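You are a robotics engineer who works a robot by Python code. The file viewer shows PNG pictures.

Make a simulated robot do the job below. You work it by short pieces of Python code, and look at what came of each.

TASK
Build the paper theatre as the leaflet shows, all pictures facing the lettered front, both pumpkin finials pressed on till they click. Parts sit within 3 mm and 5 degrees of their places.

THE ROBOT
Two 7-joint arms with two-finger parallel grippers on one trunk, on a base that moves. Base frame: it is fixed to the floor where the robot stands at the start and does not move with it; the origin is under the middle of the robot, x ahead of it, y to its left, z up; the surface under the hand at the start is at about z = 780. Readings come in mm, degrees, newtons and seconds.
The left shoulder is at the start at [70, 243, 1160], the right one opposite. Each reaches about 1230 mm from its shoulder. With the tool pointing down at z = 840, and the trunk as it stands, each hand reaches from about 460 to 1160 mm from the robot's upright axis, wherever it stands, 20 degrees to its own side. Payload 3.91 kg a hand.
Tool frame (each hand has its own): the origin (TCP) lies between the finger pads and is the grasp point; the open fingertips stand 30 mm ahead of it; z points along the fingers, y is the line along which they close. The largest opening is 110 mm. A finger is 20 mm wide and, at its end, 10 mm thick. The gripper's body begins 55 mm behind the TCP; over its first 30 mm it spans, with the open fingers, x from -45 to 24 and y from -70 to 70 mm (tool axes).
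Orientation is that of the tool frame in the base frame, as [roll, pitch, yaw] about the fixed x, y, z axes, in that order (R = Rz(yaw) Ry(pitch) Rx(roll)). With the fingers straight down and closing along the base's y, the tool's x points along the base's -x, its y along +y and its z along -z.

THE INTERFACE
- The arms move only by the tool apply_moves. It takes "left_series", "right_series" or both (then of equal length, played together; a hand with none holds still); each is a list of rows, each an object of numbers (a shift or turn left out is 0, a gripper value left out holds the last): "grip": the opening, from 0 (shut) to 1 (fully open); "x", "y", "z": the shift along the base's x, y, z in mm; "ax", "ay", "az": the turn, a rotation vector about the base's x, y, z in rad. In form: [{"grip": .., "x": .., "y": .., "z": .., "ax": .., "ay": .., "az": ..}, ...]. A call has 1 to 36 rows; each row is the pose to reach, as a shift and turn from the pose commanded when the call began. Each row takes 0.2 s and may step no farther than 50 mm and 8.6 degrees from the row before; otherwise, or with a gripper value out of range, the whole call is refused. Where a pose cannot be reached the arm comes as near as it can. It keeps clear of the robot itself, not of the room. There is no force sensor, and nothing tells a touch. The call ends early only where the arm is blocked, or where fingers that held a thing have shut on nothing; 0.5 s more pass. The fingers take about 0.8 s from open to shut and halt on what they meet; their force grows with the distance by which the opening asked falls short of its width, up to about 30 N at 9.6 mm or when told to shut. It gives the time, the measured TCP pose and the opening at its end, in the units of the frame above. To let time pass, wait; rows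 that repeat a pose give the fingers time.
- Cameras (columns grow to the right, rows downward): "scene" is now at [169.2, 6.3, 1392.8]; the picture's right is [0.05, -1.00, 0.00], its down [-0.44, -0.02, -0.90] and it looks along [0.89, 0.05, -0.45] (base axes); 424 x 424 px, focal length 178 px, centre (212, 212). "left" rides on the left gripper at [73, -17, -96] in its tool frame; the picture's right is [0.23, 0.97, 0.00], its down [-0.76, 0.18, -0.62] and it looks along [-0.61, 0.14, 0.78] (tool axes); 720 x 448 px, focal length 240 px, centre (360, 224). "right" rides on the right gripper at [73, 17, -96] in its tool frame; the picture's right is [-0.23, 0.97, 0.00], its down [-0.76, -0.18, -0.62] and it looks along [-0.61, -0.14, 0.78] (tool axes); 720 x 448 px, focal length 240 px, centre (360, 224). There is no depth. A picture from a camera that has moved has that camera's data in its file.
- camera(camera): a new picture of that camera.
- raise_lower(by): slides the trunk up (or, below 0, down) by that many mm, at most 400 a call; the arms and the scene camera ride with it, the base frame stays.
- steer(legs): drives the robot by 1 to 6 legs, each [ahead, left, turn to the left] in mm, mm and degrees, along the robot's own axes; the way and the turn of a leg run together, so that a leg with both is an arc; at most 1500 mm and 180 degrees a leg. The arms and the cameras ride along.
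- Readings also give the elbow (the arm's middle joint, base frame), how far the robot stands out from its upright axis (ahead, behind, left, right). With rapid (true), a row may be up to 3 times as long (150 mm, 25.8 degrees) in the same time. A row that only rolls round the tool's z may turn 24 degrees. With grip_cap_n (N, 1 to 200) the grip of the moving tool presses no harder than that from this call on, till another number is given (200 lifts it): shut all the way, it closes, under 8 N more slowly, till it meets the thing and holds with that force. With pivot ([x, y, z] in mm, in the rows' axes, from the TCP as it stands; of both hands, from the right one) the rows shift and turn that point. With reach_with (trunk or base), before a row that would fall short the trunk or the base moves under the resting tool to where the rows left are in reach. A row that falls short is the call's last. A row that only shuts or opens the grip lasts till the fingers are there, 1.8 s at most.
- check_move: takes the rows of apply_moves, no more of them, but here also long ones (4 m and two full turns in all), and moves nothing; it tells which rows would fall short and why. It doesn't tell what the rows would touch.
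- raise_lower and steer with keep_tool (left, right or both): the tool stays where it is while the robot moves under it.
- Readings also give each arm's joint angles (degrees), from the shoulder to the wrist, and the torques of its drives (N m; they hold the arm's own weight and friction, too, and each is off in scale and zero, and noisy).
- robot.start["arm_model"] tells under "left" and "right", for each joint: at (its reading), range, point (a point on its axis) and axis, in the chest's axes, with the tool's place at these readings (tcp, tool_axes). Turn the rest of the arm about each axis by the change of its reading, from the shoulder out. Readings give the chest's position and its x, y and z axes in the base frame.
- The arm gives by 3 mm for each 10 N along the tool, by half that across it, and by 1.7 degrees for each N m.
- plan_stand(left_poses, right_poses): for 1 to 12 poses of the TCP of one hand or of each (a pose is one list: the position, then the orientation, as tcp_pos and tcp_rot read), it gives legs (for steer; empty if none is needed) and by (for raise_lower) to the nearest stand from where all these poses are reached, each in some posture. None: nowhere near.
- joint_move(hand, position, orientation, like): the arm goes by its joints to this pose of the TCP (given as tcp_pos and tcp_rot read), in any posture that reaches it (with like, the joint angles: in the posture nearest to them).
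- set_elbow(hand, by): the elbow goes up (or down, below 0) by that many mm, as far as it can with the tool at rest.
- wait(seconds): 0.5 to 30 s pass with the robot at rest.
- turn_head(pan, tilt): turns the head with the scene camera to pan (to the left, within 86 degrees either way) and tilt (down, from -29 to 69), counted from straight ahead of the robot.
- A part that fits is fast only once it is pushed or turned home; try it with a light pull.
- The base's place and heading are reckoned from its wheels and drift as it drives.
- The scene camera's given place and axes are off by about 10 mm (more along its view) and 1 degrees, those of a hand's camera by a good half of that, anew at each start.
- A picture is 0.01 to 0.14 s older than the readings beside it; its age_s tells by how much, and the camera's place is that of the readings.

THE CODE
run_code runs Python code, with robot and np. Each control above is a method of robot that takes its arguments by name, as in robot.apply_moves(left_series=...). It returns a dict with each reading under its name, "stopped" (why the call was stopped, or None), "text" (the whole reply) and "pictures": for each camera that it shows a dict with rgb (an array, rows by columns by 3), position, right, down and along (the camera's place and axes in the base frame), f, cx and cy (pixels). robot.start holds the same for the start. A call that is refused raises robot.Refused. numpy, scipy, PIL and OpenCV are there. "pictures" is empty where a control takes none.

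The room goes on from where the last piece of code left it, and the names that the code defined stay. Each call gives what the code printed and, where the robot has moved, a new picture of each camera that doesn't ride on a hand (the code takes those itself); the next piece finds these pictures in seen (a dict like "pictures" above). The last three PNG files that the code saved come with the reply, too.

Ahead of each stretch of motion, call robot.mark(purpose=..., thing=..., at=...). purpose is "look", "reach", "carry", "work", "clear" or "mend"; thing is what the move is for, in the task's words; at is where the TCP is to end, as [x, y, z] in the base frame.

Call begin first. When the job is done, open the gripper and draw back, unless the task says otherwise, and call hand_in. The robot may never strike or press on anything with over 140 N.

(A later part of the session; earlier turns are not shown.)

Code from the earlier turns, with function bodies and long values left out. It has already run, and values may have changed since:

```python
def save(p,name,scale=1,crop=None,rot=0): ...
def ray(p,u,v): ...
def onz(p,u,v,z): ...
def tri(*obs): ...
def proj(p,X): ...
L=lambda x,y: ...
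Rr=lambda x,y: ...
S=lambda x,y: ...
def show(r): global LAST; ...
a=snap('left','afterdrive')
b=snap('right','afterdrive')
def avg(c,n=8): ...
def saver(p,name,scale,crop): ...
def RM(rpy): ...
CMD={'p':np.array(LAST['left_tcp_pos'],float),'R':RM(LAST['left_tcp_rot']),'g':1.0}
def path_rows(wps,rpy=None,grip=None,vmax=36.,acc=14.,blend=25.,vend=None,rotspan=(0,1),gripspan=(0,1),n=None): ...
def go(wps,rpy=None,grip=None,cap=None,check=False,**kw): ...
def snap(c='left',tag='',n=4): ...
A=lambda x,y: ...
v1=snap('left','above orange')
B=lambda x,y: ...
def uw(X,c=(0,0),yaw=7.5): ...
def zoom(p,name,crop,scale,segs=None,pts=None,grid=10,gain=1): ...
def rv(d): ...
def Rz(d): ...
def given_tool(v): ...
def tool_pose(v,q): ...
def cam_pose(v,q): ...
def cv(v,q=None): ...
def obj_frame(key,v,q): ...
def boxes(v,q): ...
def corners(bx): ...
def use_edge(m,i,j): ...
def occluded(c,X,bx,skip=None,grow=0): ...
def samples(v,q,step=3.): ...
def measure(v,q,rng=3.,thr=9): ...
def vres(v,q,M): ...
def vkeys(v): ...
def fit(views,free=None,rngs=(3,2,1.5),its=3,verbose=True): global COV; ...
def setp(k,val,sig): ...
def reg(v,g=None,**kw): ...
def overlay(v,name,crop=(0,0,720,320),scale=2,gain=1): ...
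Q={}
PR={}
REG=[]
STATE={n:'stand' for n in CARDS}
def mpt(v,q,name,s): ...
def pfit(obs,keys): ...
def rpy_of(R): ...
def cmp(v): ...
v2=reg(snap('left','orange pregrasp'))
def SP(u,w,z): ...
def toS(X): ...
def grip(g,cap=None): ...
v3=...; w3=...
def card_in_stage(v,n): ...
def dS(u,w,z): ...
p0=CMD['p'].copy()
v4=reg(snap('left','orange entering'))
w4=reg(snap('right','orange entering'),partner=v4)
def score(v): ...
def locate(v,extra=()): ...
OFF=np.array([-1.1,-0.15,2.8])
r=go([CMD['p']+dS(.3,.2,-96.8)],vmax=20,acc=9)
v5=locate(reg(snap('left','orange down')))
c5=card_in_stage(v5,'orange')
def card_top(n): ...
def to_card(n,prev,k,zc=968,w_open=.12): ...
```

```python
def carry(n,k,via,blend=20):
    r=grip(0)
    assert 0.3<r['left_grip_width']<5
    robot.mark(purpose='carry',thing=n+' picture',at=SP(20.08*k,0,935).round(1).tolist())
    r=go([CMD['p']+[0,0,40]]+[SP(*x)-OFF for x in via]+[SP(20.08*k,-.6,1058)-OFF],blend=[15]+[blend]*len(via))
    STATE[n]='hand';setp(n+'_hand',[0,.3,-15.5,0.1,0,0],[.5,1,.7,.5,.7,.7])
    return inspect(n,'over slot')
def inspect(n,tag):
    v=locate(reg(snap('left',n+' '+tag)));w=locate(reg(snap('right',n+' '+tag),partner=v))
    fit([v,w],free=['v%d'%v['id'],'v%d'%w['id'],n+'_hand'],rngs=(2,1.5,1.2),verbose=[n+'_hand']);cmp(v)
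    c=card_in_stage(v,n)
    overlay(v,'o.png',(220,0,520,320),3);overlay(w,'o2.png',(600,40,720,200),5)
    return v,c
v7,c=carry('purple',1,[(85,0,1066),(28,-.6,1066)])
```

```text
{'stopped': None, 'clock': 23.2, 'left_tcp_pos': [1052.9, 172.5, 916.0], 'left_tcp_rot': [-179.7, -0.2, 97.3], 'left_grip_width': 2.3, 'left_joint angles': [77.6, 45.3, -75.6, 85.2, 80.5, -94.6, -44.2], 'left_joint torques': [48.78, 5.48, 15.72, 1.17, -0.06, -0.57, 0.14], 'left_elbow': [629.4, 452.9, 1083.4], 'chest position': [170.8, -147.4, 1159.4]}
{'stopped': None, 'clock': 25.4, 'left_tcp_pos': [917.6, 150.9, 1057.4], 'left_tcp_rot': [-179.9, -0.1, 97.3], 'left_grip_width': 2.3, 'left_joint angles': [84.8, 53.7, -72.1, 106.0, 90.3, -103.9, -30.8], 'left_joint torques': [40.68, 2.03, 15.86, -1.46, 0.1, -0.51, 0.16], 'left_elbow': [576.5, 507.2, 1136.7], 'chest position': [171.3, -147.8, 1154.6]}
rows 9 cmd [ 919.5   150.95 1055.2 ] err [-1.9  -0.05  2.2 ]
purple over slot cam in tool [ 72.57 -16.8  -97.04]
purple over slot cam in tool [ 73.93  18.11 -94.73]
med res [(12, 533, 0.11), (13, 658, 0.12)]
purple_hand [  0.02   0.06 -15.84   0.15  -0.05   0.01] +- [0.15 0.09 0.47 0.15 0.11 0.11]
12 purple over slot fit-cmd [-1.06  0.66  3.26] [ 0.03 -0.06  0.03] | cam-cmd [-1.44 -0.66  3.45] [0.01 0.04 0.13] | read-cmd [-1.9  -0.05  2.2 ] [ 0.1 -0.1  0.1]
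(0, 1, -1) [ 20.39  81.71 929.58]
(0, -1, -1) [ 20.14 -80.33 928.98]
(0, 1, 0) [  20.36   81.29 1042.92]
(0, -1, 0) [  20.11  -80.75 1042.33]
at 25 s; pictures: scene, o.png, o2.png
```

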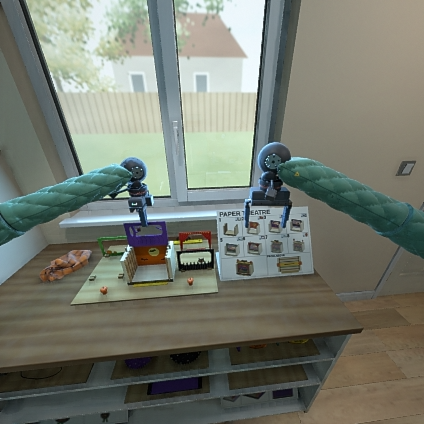

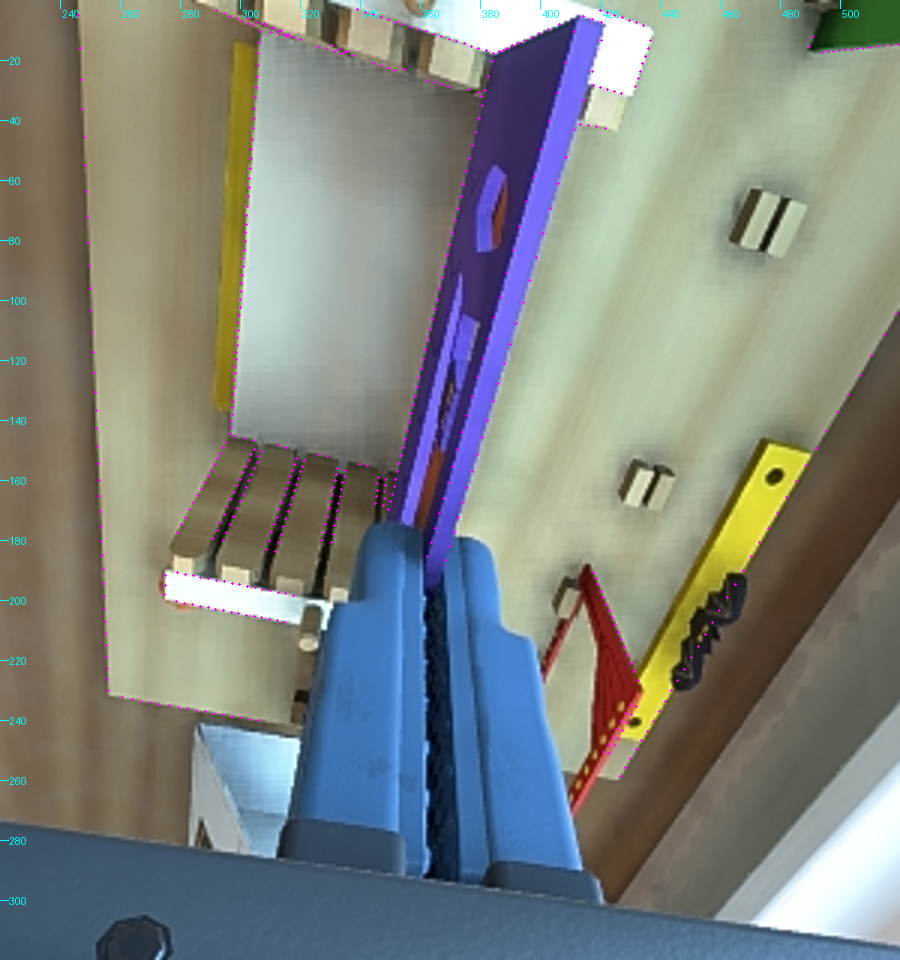

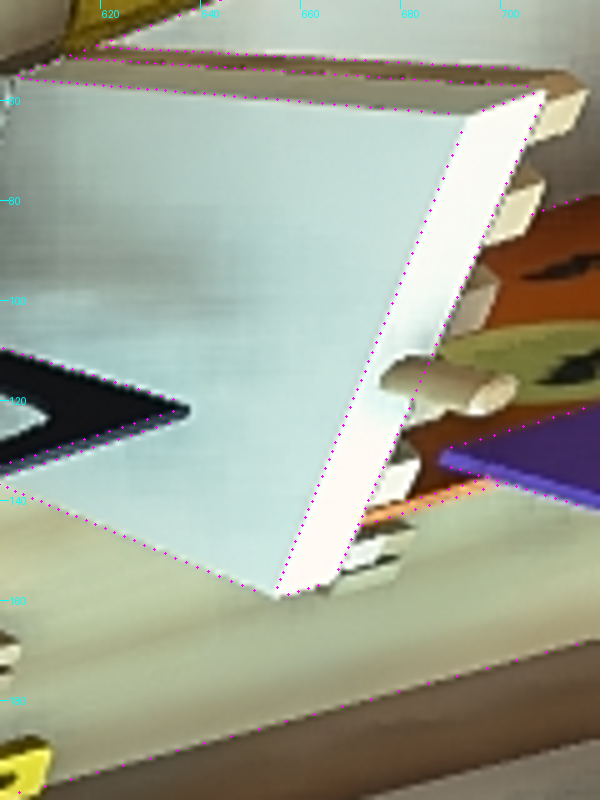

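```python
def insert(n,k,v,c):
    t,R=tool_pose(v,Q);drift=(t-v['cmd'][0]-np.array([-1.15,0.05,2.85]))@Rz(Q['stage'][5])
    m=c[:2].mean(0)-drift*[.5,.5,1];mt=c.mean(0)-drift*[.5,.5,1]
    dz=(Q['stage'][2]-Q['sdim'][6]+.5)-m[2]
    zs=np.cumsum([3,5,6,8,12,17,20,20,17,11,5]);zs=zs/zs[-1]*dz
    rows=[]
    for z in zs:
        f=np.clip((-z-20)/80,0,1);mm=m*(1-f)+mt*f
        d=dS(20.08*k-mm[0],-mm[1],z);rows.append(dict(x=float(d[0]),y=float(d[1]),z=float(d[2])))
    r=robot.apply_moves(left_series=rows);CMD['p']=CMD['p']+d;show(r)
    v=locate(reg(snap('left',n+' down')));old=Q[n+'_hand'].copy()
    fit([v],free=['v%d'%v['id'],n+'_hand'],rngs=(1.5,1.2),verbose=[n+'_hand']);ch=Q[n+'_hand']-old;Q[n+'_hand']=old
    cmp(v);c=card_in_stage(v,n);overlay(v,'d.png',(220,0,520,320),3)
    return abs(c[:2,2].mean()-805.4)<2 and not r['stopped'] and abs(ch[1])<1 and score(v)>150
if insert('purple',1,v7,c): v8=to_card('black','purple',1,zc=978,w_open=.112)
```

```text
{'stopped': None, 'clock': 28.0, 'left_tcp_pos': [918.7, 150.4, 934.0], 'left_tcp_rot': [-179.9, -0.1, 97.3], 'left_grip_width': 2.3, 'left_joint angles': [77.0, 54.6, -75.6, 106.9, 83.4, -95.6, -31.5], 'left_joint torques': [40.09, 6.1, 15.66, 0.16, -0.07, -0.63, 0.14], 'left_elbow': [566.2, 512.6, 1086.7], 'chest position': [171.2, -147.7, 1154.8]}
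purple down cam in tool [ 72.35 -17.44 -96.94]
med res [(14, 536, 0.15)]
purple_hand [  0.05   0.12 -15.41   0.13  -0.04   0.07] +- [0.18 0.12 0.68 0.49 0.11 0.17]
14 purple down fit-cmd [-1.28  0.1   2.55] [ 0.06 -0.05  0.02] | cam-cmd [-0.97 -1.22  2.87] [0.06 0.01 0.13] | read-cmd [-0.74 -0.36  1.78] [ 0.1 -0.1  0.1]
(0, 1, -1) [ 19.97  80.99 805.87]
(0, -1, -1) [ 19.68 -81.05 805.3 ]
(0, 1, 0) [ 20.    80.58 919.21]
(0, -1, 0) [ 19.71 -81.46 918.64]
{'stopped': None, 'clock': 28.8, 'left_tcp_pos': [918.7, 150.2, 934.2], 'left_tcp_rot': [-179.9, -0.1, 97.3], 'left_grip_width': 12.1, 'left_joint angles': [77.0, 54.6, -75.6, 106.9, 83.5, -95.6, -31.5], 'left_joint torques': [40.58, 5.98, 15.66, -0.19, -0.01, -0.58, 0.11], 'left_elbow': [566.2, 512.6, 1086.7], 'chest position': [171.1, -147.8, 1154.8]}
{'stopped': None, 'clock': 32.2, 'left_tcp_pos': [927.4, -41.2, 916.9], 'left_tcp_rot': [-179.9, -0.2, 97.3], 'left_grip_width': 24.3, 'left_joint angles': [77.7, 37.5, -78.3, 103.7, 81.0, -96.2, -17.9], 'left_joint torques': [46.13, 2.94, 15.85, 0.91, 0.08, -0.49, 0.09], 'left_elbow': [674.3, 391.9, 1066.5], 'chest position': [171.0, -147.5, 1154.7]}
rows 12 cmd [929.84 -41.14 913.65] err [-2.44 -0.06  3.25]
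black pregrasp cam in tool [ 73.28 -16.33 -95.42]
black pregrasp cam in tool [ 72.93  17.01 -95.63]
med res [(15, 536, 0.11), (16, 516, 0.16)]
purple_slot [20.19 -0.   -0.14  0.17 -0.26 -0.28] +- [0.89 2.   1.41 0.47 0.39 0.41]
15 black pregrasp fit-cmd [-1.05 -0.12  3.16] [ 0.02  0.01 -0.01] | cam-cmd [-1.71  0.04  2.89] [ 0.08 -0.03  0.14] | read-cmd [-2.44 -0.06  3.25] [ 0.1 -0.2  0.1]
card top in tool [-0.03 -0.05 15.86]
at 32 s; pictures: scene, d.png, o.png, o2.png
```

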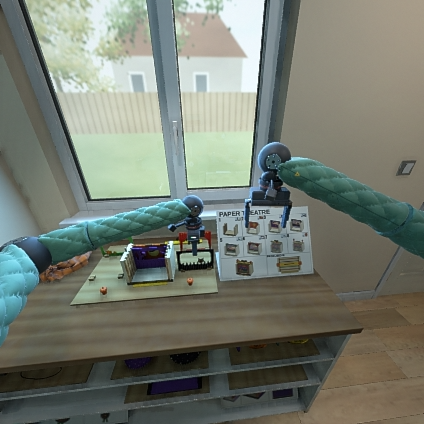

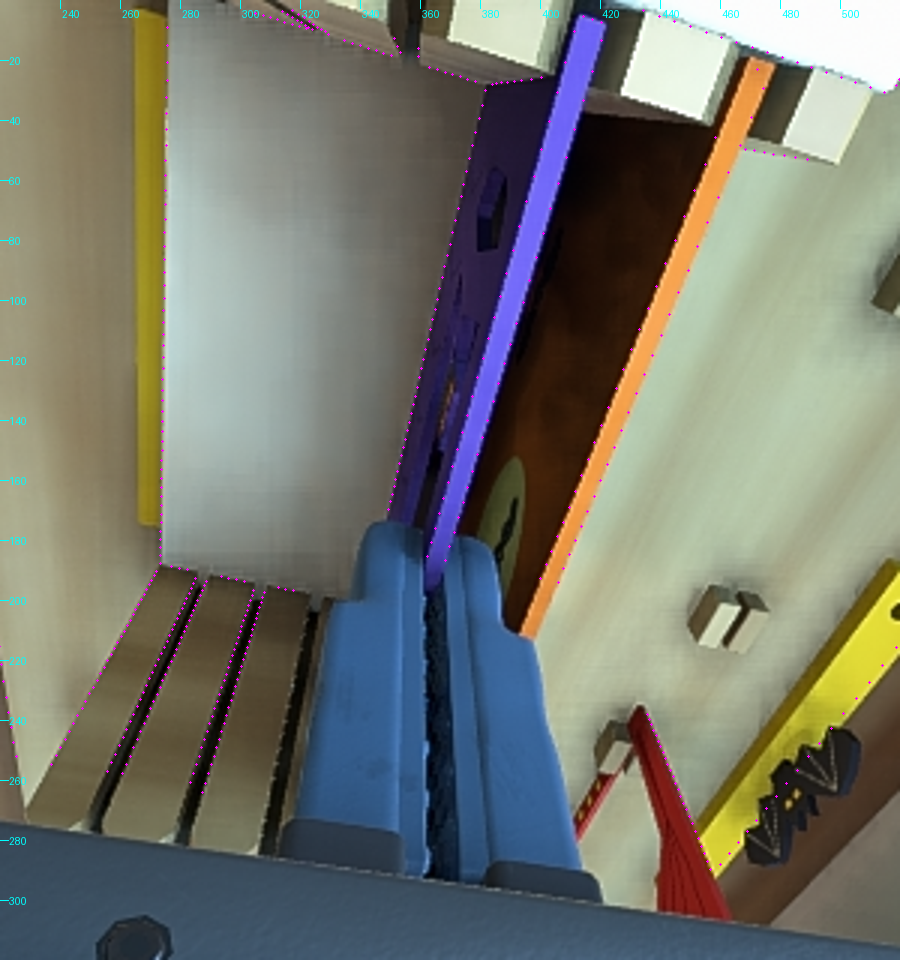

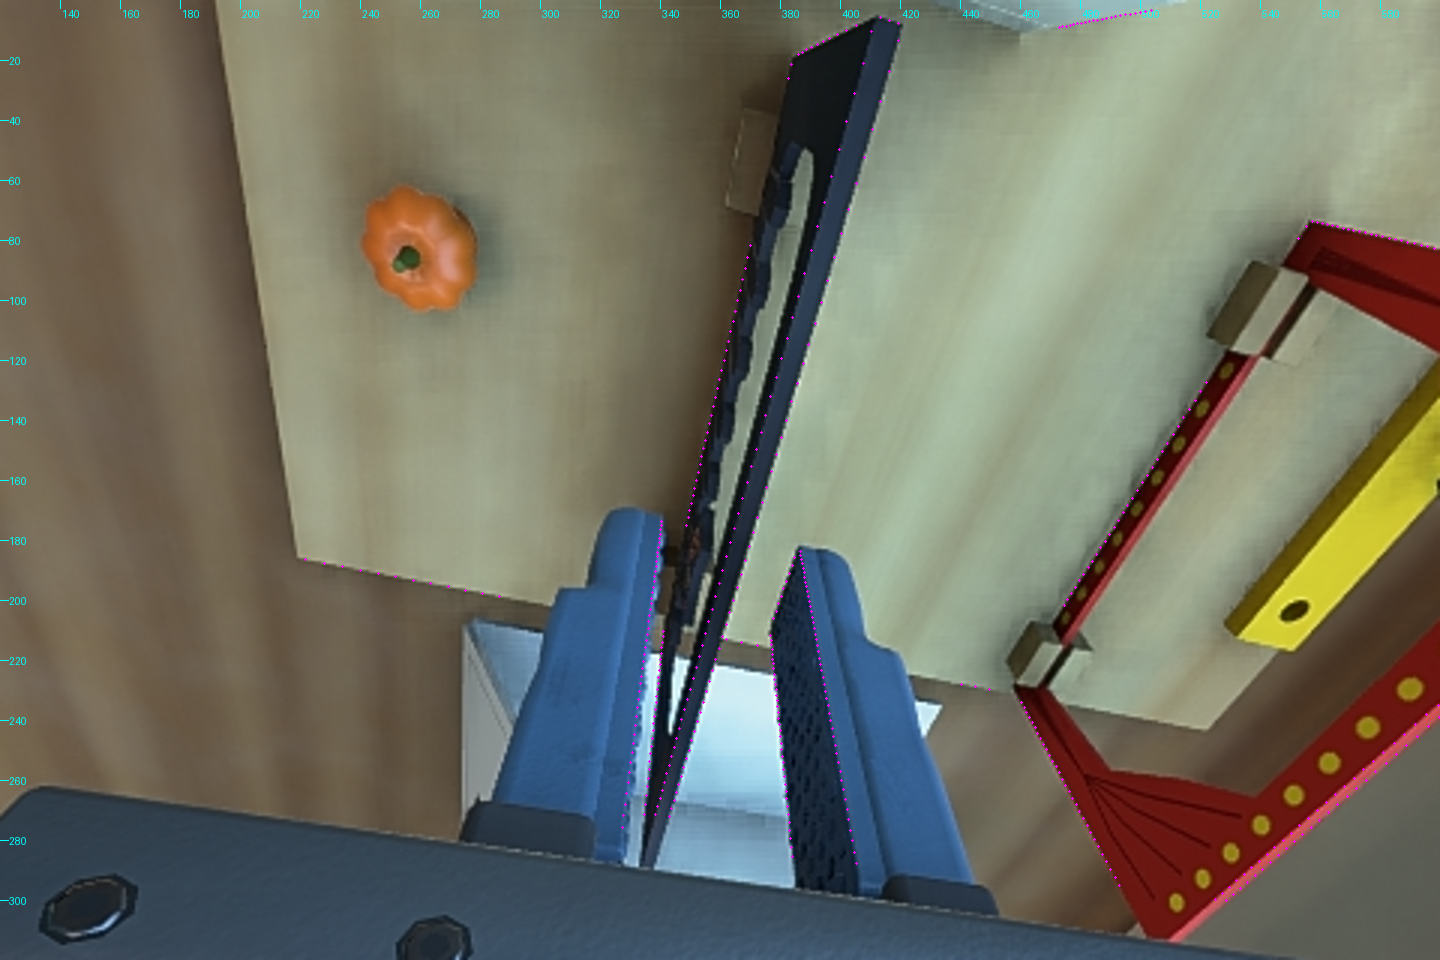

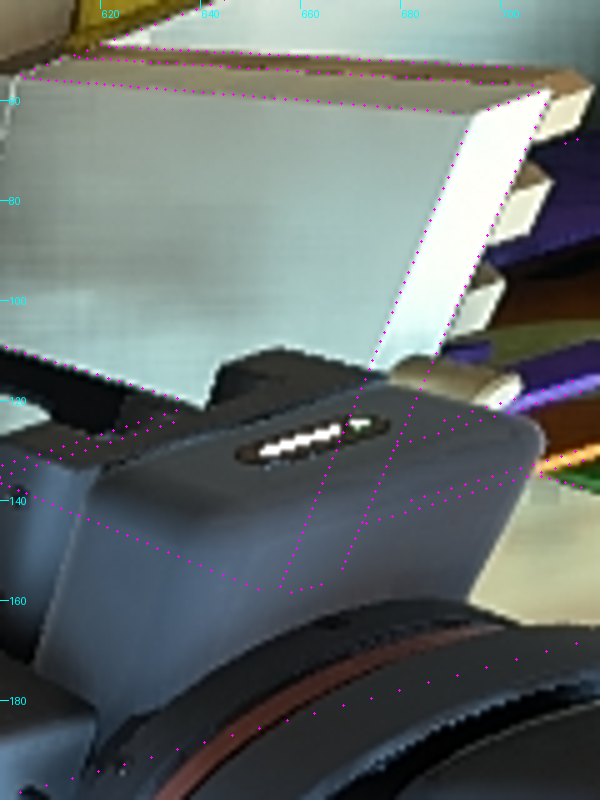

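```python
REG[16]['bad']=True
pegR=tri((cv(a),*B(1248,462)[1:]),(cv(w3),640+703/12,100+232/12),(cv(v3),220+341/4,833/4));pegL=tri((cv(a),*B(172,340)[1:]),(cv(v1),280+427/7,140+785/7))
print(toS(pegR[0]),pegR[1],toS(pegL[0]),pegL[1])
assert pegR[0][2]<943
def carry(n,k,via,blend=20,zend=1058):
    r=grip(0)
    assert 0.3<r['left_grip_width']<5
    robot.mark(purpose='carry',thing=n+' picture',at=SP(20.08*k,0,935).round(1).tolist())
    r=go([CMD['p']+[0,0,40]]+[SP(*x)-OFF for x in via]+[SP(20.08*k,-.6,zend)-OFF],blend=[15]+[blend]*len(via))
    STATE[n]='hand';setp(n+'_hand',[0,.3,-15.5,0.1,0,0],[.5,1,.7,.5,.7,.7])
    return inspect(n,'over slot')
v9,c=carry('black',0,[(4,-193,1085),(0,-6,1085)],zend=1073)
```

```text
[  0.13 -87.66 939.3 ] [0.7, 0.2, 0.7] [ -0.16  88.22 939.58] [0.2, 0.2]
{'stopped': None, 'clock': 33.7, 'left_tcp_pos': [927.4, -41.2, 917.0], 'left_tcp_rot': [180.0, -0.2, 97.3], 'left_grip_width': 1.8, 'left_joint angles': [77.7, 37.4, -78.4, 103.7, 80.9, -96.2, -17.9], 'left_joint torques': [45.77, 3.49, 14.94, 0.59, -0.02, -0.39, 0.15], 'left_elbow': [674.3, 391.9, 1066.5], 'chest position': [170.8, -147.5, 1154.8]}
{'stopped': None, 'clock': 37.3, 'left_tcp_pos': [897.6, 148.7, 1072.9], 'left_tcp_rot': [180.0, -0.2, 97.3], 'left_grip_width': 2.0, 'left_joint angles': [88.1, 55.1, -74.7, 108.6, 92.8, -103.2, -29.0], 'left_joint torques': [40.12, 1.17, 15.49, -2.59, -0.06, -0.61, 0.16], 'left_elbow': [568.8, 517.9, 1149.7], 'chest position': [171.0, -146.5, 1154.4]}
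rows 13 cmd [ 899.58  148.39 1070.2 ] err [-1.98  0.31  2.7 ]
black over slot cam in tool [ 72.05 -16.82 -95.85]
black over slot cam in tool [ 73.5   16.53 -96.43]
med res [(17, 586, 0.13), (18, 531, 0.15)]
black_hand [ -0.06   0.56 -15.99  -0.16  -0.05  -0.02] +- [0.14 0.09 0.4  0.16 0.11 0.11]
17 black over slot fit-cmd [-1.38  0.33  3.16] [-0.03 -0.11 -0.  ] | cam-cmd [-1.66 -0.78  2.68] [-0.07 -0.11  0.01] | read-cmd [-1.98  0.31  2.7 ] [ 0.  -0.2  0.1]
(0, 1, -1) [  0.11  81.42 943.95]
(0, -1, -1) [ -0.33 -80.62 944.1 ]
(0, 1, 0) [  -0.05   81.52 1057.29]
(0, -1, 0) [  -0.49  -80.52 1057.44]
at 37 s; pictures: scene, o.png, o2.png
```

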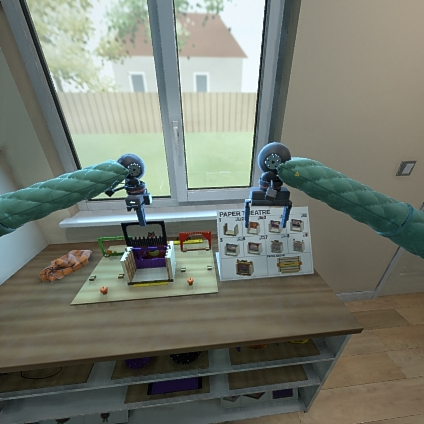

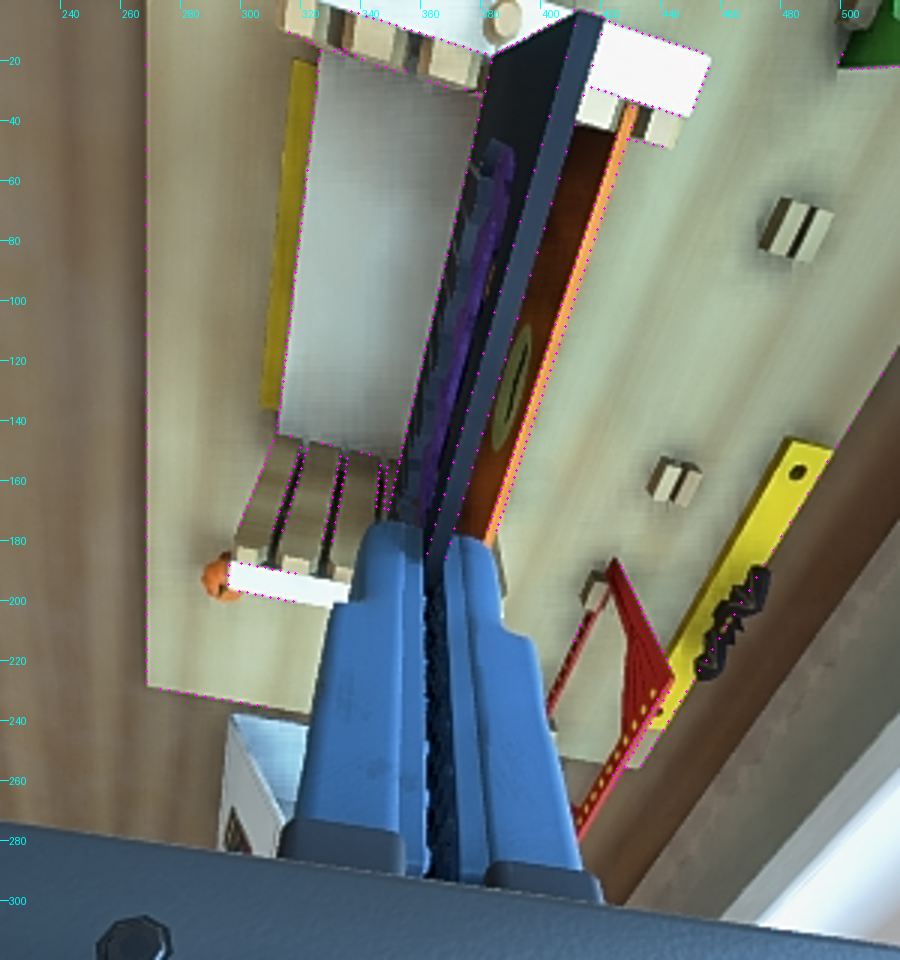

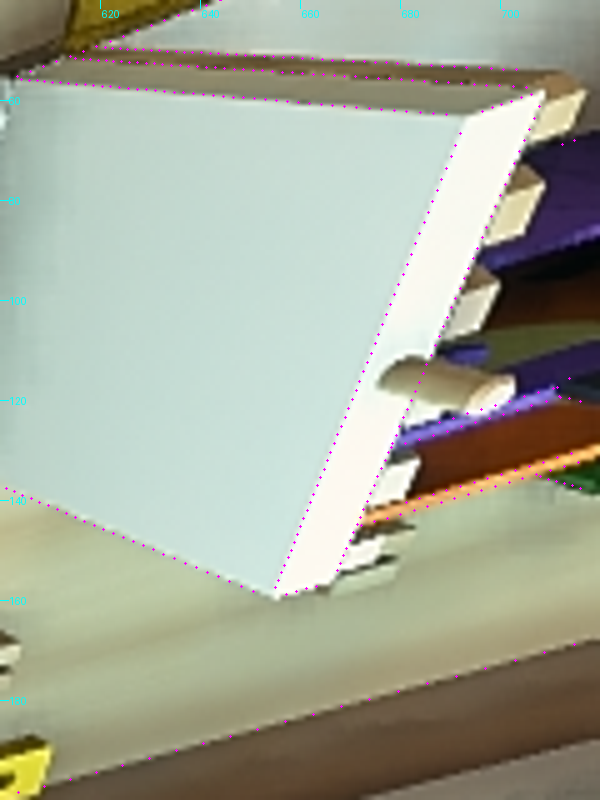

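```python
def insert(n,k,v,c,prof=(3,5,6,8,12,17,20,20,17,11,5)):
    t,R=tool_pose(v,Q);drift=(t-v['cmd'][0]-np.array([-1.15,0.05,2.8]))@Rz(Q['stage'][5])
    m=c[:2].mean(0)-drift*[.5,.5,1];mt=c.mean(0)-drift*[.5,.5,1]
    dz=(Q['stage'][2]-Q['sdim'][6]+.5)-m[2]
    zs=np.cumsum(prof);zs=zs/zs[-1]*dz
    rows=[]
    for z in zs:
        f=np.clip((-z-20)/80,0,1);mm=m*(1-f)+mt*f
        d=dS(20.08*k-mm[0],-mm[1],z);rows.append(dict(x=float(d[0]),y=float(d[1]),z=float(d[2])))
    r=robot.apply_moves(left_series=rows);CMD['p']=CMD['p']+d;show(r)
    v=locate(reg(snap('left',n+' down')));old=Q[n+'_hand'].copy()
    fit([v],free=['v%d'%v['id'],n+'_hand'],rngs=(1.5,1.2),verbose=[n+'_hand']);ch=Q[n+'_hand']-old;Q[n+'_hand']=old
    cmp(v);c=card_in_stage(v,n);overlay(v,'d.png',(220,0,580,320),3)
    return abs(c[:2,2].mean()-805.4)<2 and not r['stopped'] and abs(ch[1])<1 and score(v)>120
if insert('black',0,v9,c,(5,9,8,6,8,12,17,20,20,17,11,5)): v10=to_card('green','black',0,zc=970,w_open=.112)
```

```text
{'stopped': None, 'clock': 40.0, 'left_tcp_pos': [898.7, 146.6, 935.6], 'left_tcp_rot': [180.0, -0.2, 97.3], 'left_grip_width': 2.0, 'left_joint angles': [79.8, 56.1, -79.5, 109.8, 84.8, -93.7, -29.6], 'left_joint torques': [38.94, 5.15, 15.8, -0.92, -0.03, -0.44, 0.08], 'left_elbow': [558.9, 520.6, 1101.1], 'chest position': [171.0, -146.5, 1154.4]}
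black down cam in tool [ 74.38 -16.83 -96.94]
med res [(19, 591, 0.14)]
black_hand [ -0.05   0.55 -15.47   0.11   0.01   0.15] +- [0.18 0.12 0.67 0.49 0.11 0.17]
19 black down fit-cmd [-1.07 -0.25  3.66] [ 0.   -0.11 -0.03] | cam-cmd [-0.95 -0.46  4.39] [-0.08 -0.01  0.02] | read-cmd [-1.01 -1.51  3.18] [ 0.  -0.2  0.1]
(0, 1, -1) [  0.39  80.52 806.68]
(0, -1, -1) [ -0.12 -81.52 806.82]
(0, 1, 0) [  0.3   80.62 920.02]
(0, -1, 0) [ -0.21 -81.42 920.16]
{'stopped': None, 'clock': 40.8, 'left_tcp_pos': [899.1, 146.7, 934.7], 'left_tcp_rot': [180.0, -0.1, 97.3], 'left_grip_width': 12.2, 'left_joint angles': [79.8, 56.1, -79.4, 109.7, 84.8, -93.7, -29.7], 'left_joint torques': [39.17, 4.7, 15.68, -0.62, 0.03, -0.59, 0.1], 'left_elbow': [558.9, 520.6, 1101.1], 'chest position': [170.9, -146.5, 1154.4]}
{'stopped': None, 'clock': 43.8, 'left_tcp_pos': [1017.9, 364.0, 916.9], 'left_tcp_rot': [-179.9, 0.0, 97.3], 'left_grip_width': 24.0, 'left_joint angles': [79.6, 58.9, -79.0, 84.1, 84.1, -91.1, -58.0], 'left_joint torques': [41.05, 6.68, 16.03, -0.04, -0.07, -0.48, 0.14], 'left_elbow': [539.5, 533.6, 1105.0], 'chest position': [171.0, -147.0, 1153.6]}
rows 13 cmd [1019.01  364.47  913.64] err [-1.11 -0.47  3.26]
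green pregrasp cam in tool [ 72.18 -16.63 -95.77]
green pregrasp cam in tool [ 73.53  16.4  -96.53]
med res [(20, 408, 0.16), (21, 544, 0.16)]
black_slot [ 0.05  0.    0.28 -0.02 -0.06  0.01] +- [0.88 2.   1.52 0.47 0.38 0.4 ]
20 green pregrasp fit-cmd [-0.88  0.34  3.07] [0.01 0.11 0.  ] | cam-cmd [-0.67 -1.61  3.29] [ 0.04  0.19 -0.04] | read-cmd [-1.11 -0.47  3.26] [0.1 0.  0.1]
card top in tool [-0.43 -0.28 15.77]
at 44 s; pictures: scene, d.png, o.png, o2.png
```

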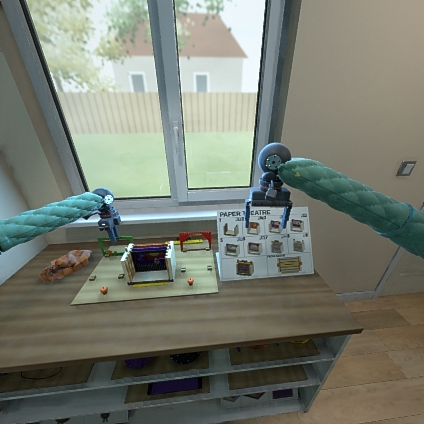

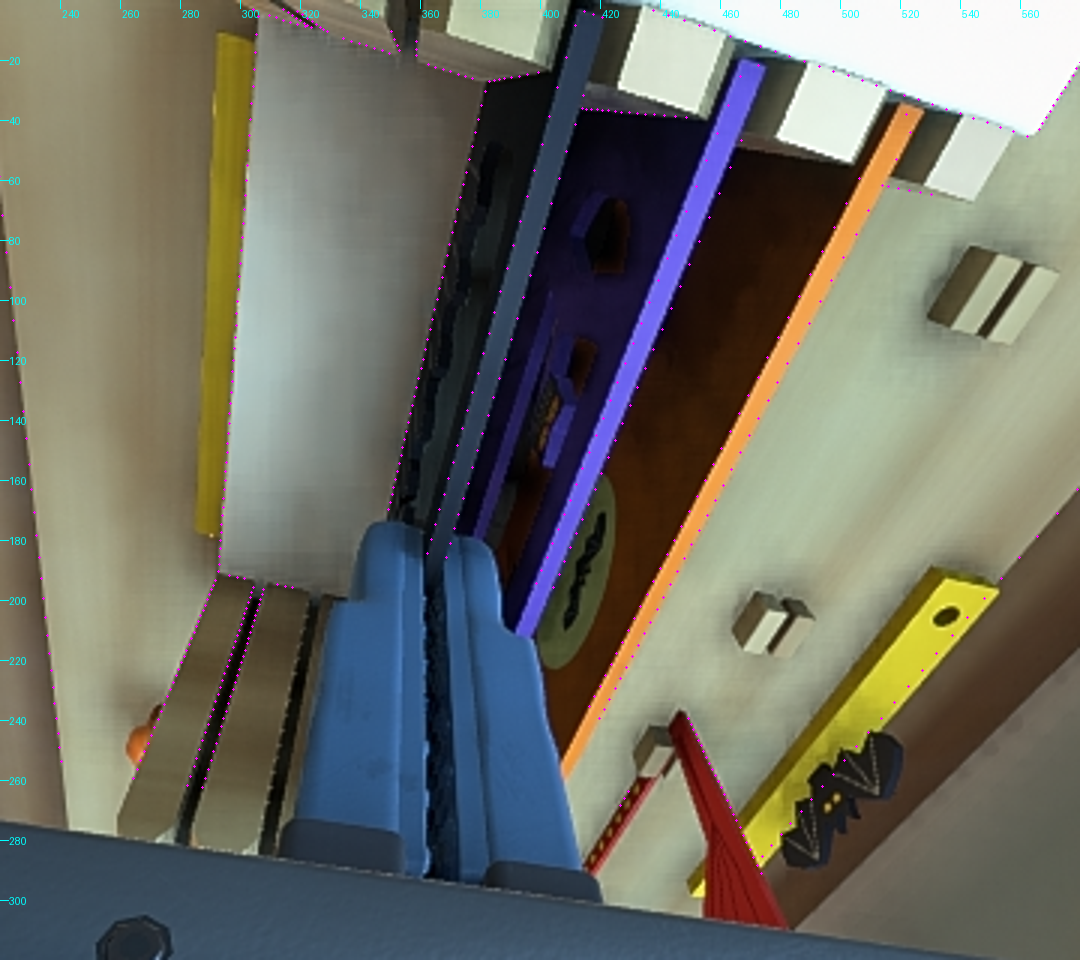

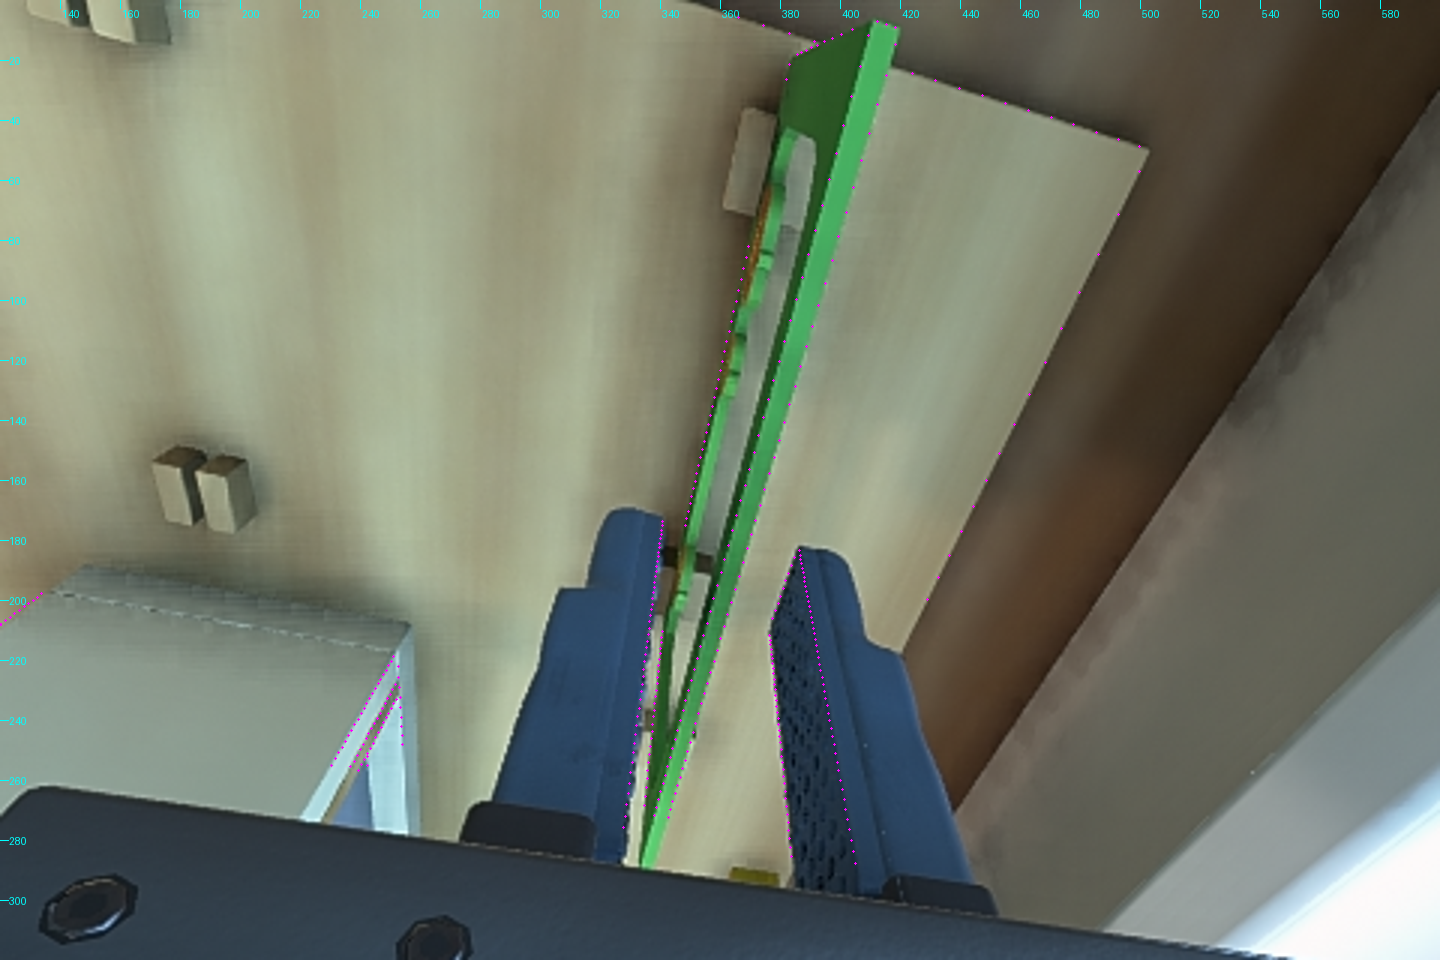

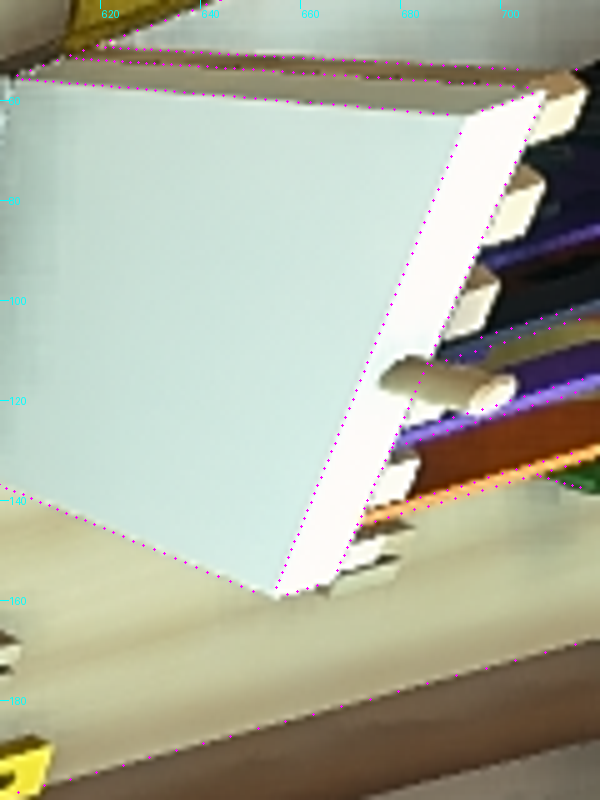

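```python
v11,c=carry('green',-1,[(105,150,1083),(-19,0,1083)],blend=30,zend=1060)
```

```text
{'stopped': None, 'clock': 45.3, 'left_tcp_pos': [1017.1, 364.5, 915.8], 'left_tcp_rot': [179.8, 0.1, 97.2], 'left_grip_width': 2.0, 'left_joint angles': [79.5, 59.1, -78.8, 84.3, 84.1, -90.8, -58.0], 'left_joint torques': [40.79, 6.42, 15.61, -0.1, -0.01, -0.47, 0.17], 'left_elbow': [538.4, 538.7, 1105.9], 'chest position': [170.9, -147.1, 1153.6]}
{'stopped': None, 'clock': 48.5, 'left_tcp_pos': [877.5, 145.7, 1059.0], 'left_tcp_rot': [-179.7, 0.0, 97.3], 'left_grip_width': 2.2, 'left_joint angles': [87.0, 56.6, -74.7, 111.7, 93.0, -102.3, -27.4], 'left_joint torques': [38.75, 2.33, 15.5, -2.28, -0.07, -0.52, 0.17], 'left_elbow': [559.9, 523.6, 1146.1], 'chest position': [171.5, -147.5, 1154.4]}
rows 14 cmd [ 879.67  145.83 1057.2 ] err [-2.17 -0.13  1.8 ]
green over slot cam in tool [ 75.12 -17.1  -96.81]
green over slot cam in tool [ 73.6   16.36 -96.56]
med res [(22, 628, 0.16), (23, 552, 0.14)]
green_hand [  0.17   0.36 -16.1   -0.36   0.05  -0.03] +- [0.14 0.12 0.39 0.18 0.11 0.11]
22 green over slot fit-cmd [-2.11  0.86  3.05] [ 0.27  0.17 -0.03] | cam-cmd [-2.39  1.61  2.9 ] [0.2  0.21 0.05] | read-cmd [-2.17 -0.13  1.8 ] [0.3 0.  0.1]
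(0, 1, -1) [-21.22  80.82 930.06]
(0, -1, -1) [-21.75 -81.21 931.55]
(0, 1, 0) [ -20.59   81.87 1043.4 ]
(0, -1, 0) [ -21.12  -80.17 1044.89]
at 49 s; pictures: scene, o.png, o2.png
```

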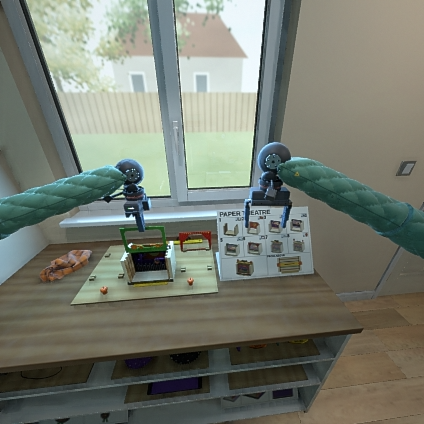

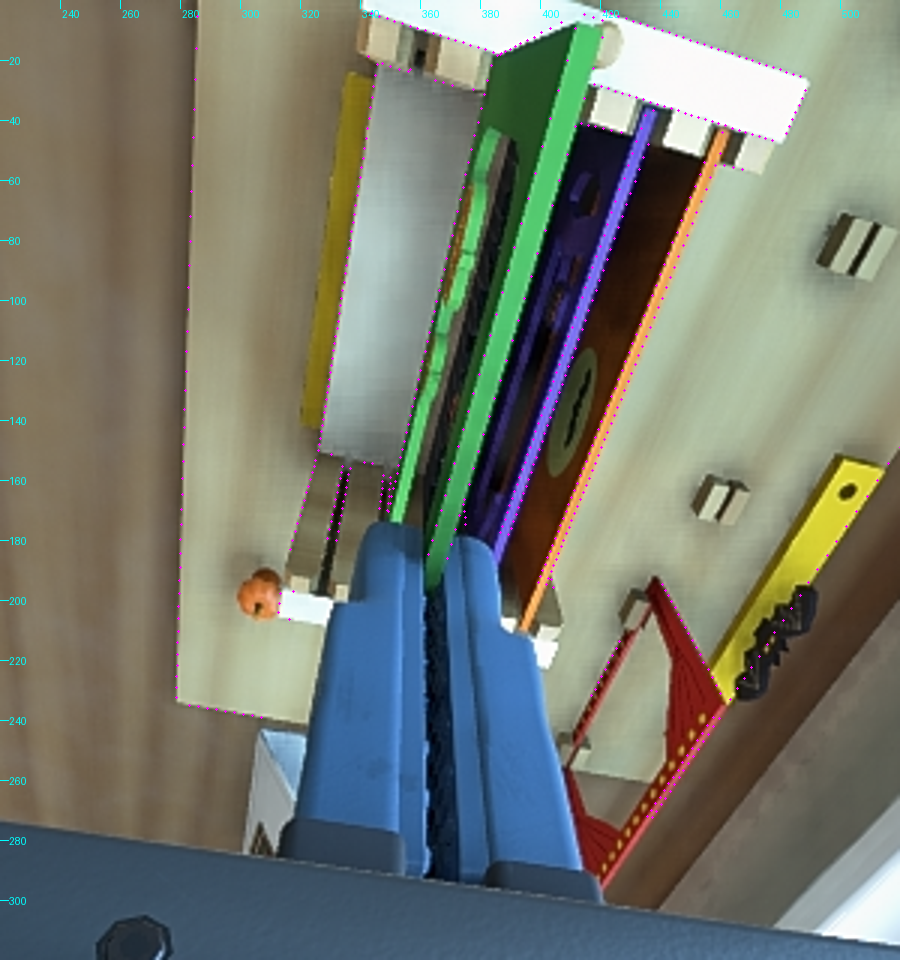

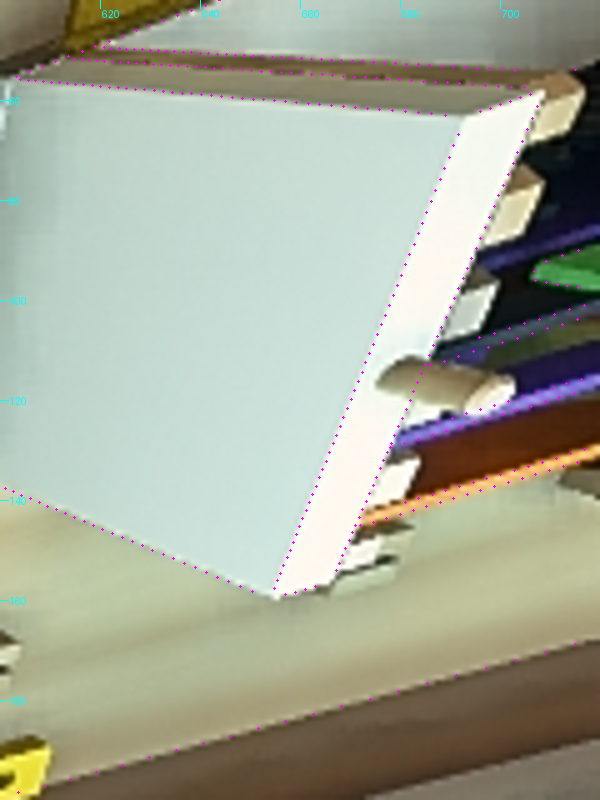

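```python
def good(): return [v for v in REG if not v.get('bad')]
fit(good(),rngs=(1.5,1.2),verbose=['mleft','stage','sdim','cdim','green_hand','red_stand','mat','orange_slot','purple_slot','black_slot'])
for v in good():
    if v['cam']=='left' and 'cmd' in v: cmp(v)
c=card_in_stage(v11,'green')
overlay(v11,'o.png',(320,0,430,70),10);overlay(REG[23],'o2.png',(660,60,720,130),10)
```

```text
med res [(0, 1010, 0.14), (1, 1305, 0.14), (2, 649, 0.11), (3, 714, 0.13), (4, 569, 0.1), (5, 723, 0.12), (6, 730, 0.12), (7, 729, 0.1), (8, 725, 0.12), (9, 690, 0.1), (10, 630, 0.1), (11, 735, 0.13), (12, 528, 0.11), (13, 660, 0.13), (14, 535, 0.11), (15, 531, 0.11), (17, 587, 0.12), (18, 531, 0.17), (19, 594, 0.1), (20, 405, 0.14), (21, 546, 0.16), (22, 632, 0.11), (23, 554, 0.15)]
mleft [-2.39 -0.12  5.85 -0.27 -0.32 -0.23] +- [0.22 0.13 0.42 0.04 0.04 0.06]
stage [898.33 148.56 920.58   0.01  -0.     7.33] +- [0.21 0.24 0.45 0.02 0.02 0.05]
sdim [110.   164.54 190.4  150.4   20.05   3.81 114.98] +- [0.11 0.16 0.19 0.14 0.03 0.06 0.19]
mat [953.5  158.69 787.75   0.    -0.     7.32] +- [0.29 0.29 0.55 0.02 0.02 0.07]
cdim [161.9  113.26   3.19] +- [0.16 0.21 0.03]
red_stand [1071.33  -23.12    0.04   -0.      1.68    7.36] +- [0.31 0.3  0.09 0.05 0.11 0.1 ]
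orange_slot [39.65  0.34  0.51  0.07  0.01 -0.05] +- [0.11 0.11 0.26 0.12 0.1  0.07]
purple_slot [19.57 -0.    0.72  0.04 -0.11 -0.02] +- [0.31 0.15 0.73 0.41 0.3  0.2 ]
black_slot [ 0.05  0.    0.2  -0.04 -0.08  0.04] +- [0.87 2.   1.51 0.46 0.36 0.39]
green_hand [  0.15   0.49 -15.85  -0.34   0.05  -0.07] +- [0.16 0.24 0.46 0.19 0.12 0.12]
2 above orange fit-cmd [-0.64 -0.44  2.76] [0.17 0.04 0.2 ] | cam-cmd [-1.13 -0.16  2.27] [0.17 0.02 0.13] | read-cmd [-0.6 -0.9  1.2] [0.1 0.  0.2]
4 orange pregrasp fit-cmd [-0.87 -0.46  2.76] [-0.09  0.11  0.04] | cam-cmd [-0.72 -0.79  3.1 ] [-0.11  0.15  0.02] | read-cmd [-2.07 -1.28  1.57] [-0.1  0.1  0.1]
5 orange over slot fit-cmd [-1.12 -0.41  3.53] [0.16 0.   0.03] | cam-cmd [-1.18 -0.16  4.11] [ 0.17 -0.03 -0.04] | read-cmd [-1.66 -1.16  3.3 ] [ 0.2 -0.1  0. ]
7 orange entering fit-cmd [-1.44 -0.67  2.69] [ 0.14 -0.01  0.01] | cam-cmd [-3.61 -0.1   2.8 ] [ 0.15 -0.05 -0.03] | read-cmd [-3.03 -0.53  2.2 ] [ 0.2 -0.1  0. ]
9 orange down fit-cmd [-1.26 -0.08  2.79] [ 0.23 -0.01  0.03] | cam-cmd [-1.05 -0.8   2.31] [ 0.15 -0.04  0.09] | read-cmd [-1.9  -0.17  2.  ] [ 0.2 -0.1  0.1]
10 purple pregrasp fit-cmd [-1.19 -0.31  2.72] [0.01 0.14 0.08] | cam-cmd [-1.1  -0.55  3.37] [-0.01  0.16  0.01] | read-cmd [-1.37 -1.29  2.76] [0.1 0.1 0.2]
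12 purple over slot fit-cmd [-1.16  0.17  3.02] [-0.   -0.03  0.07] | cam-cmd [-1.44 -0.66  3.45] [0.01 0.04 0.13] | read-cmd [-1.9  -0.05  2.2 ] [ 0.1 -0.1  0.1]
14 purple down fit-cmd [-1.28 -0.3   2.42] [ 0.06 -0.    0.08] | cam-cmd [-0.97 -1.22  2.87] [0.06 0.01 0.13] | read-cmd [-0.74 -0.36  1.78] [ 0.1 -0.1  0.1]
15 black pregrasp fit-cmd [-1.09 -0.37  3.04] [0.03 0.   0.04] | cam-cmd [-1.71  0.04  2.89] [ 0.08 -0.03  0.14] | read-cmd [-2.44 -0.06  3.25] [ 0.1 -0.2  0.1]
17 black over slot fit-cmd [-1.42 -0.14  2.94] [-0.06 -0.08  0.04] | cam-cmd [-1.66 -0.78  2.68] [-0.07 -0.11  0.01] | read-cmd [-1.98  0.31  2.7 ] [ 0.  -0.2  0.1]
19 black down fit-cmd [-1.14 -0.66  3.57] [-0.03 -0.06  0.04] | cam-cmd [-0.95 -0.46  4.39] [-0.08 -0.01  0.02] | read-cmd [-1.01 -1.51  3.18] [ 0.  -0.2  0.1]
20 green pregrasp fit-cmd [-0.71 -0.1   3.01] [ 0.02  0.12 -0.03] | cam-cmd [-0.67 -1.61  3.29] [ 0.04  0.19 -0.04] | read-cmd [-1.11 -0.47  3.26] [0.1 0.  0.1]
22 green over slot fit-cmd [-2.2   0.46  2.76] [0.24 0.22 0.03] | cam-cmd [-2.39  1.61  2.9 ] [0.2  0.21 0.05] | read-cmd [-2.17 -0.13  1.8 ] [0.3 0.  0.1]
(0, 1, -1) [-21.23  80.68 930.07]
(0, -1, -1) [-21.72 -81.21 931.64]
(0, 1, 0) [ -20.65   81.78 1043.32]
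(0, -1, 0) [ -21.14  -80.11 1044.89]
at 49 s; pictures: o.png, o2.png
```

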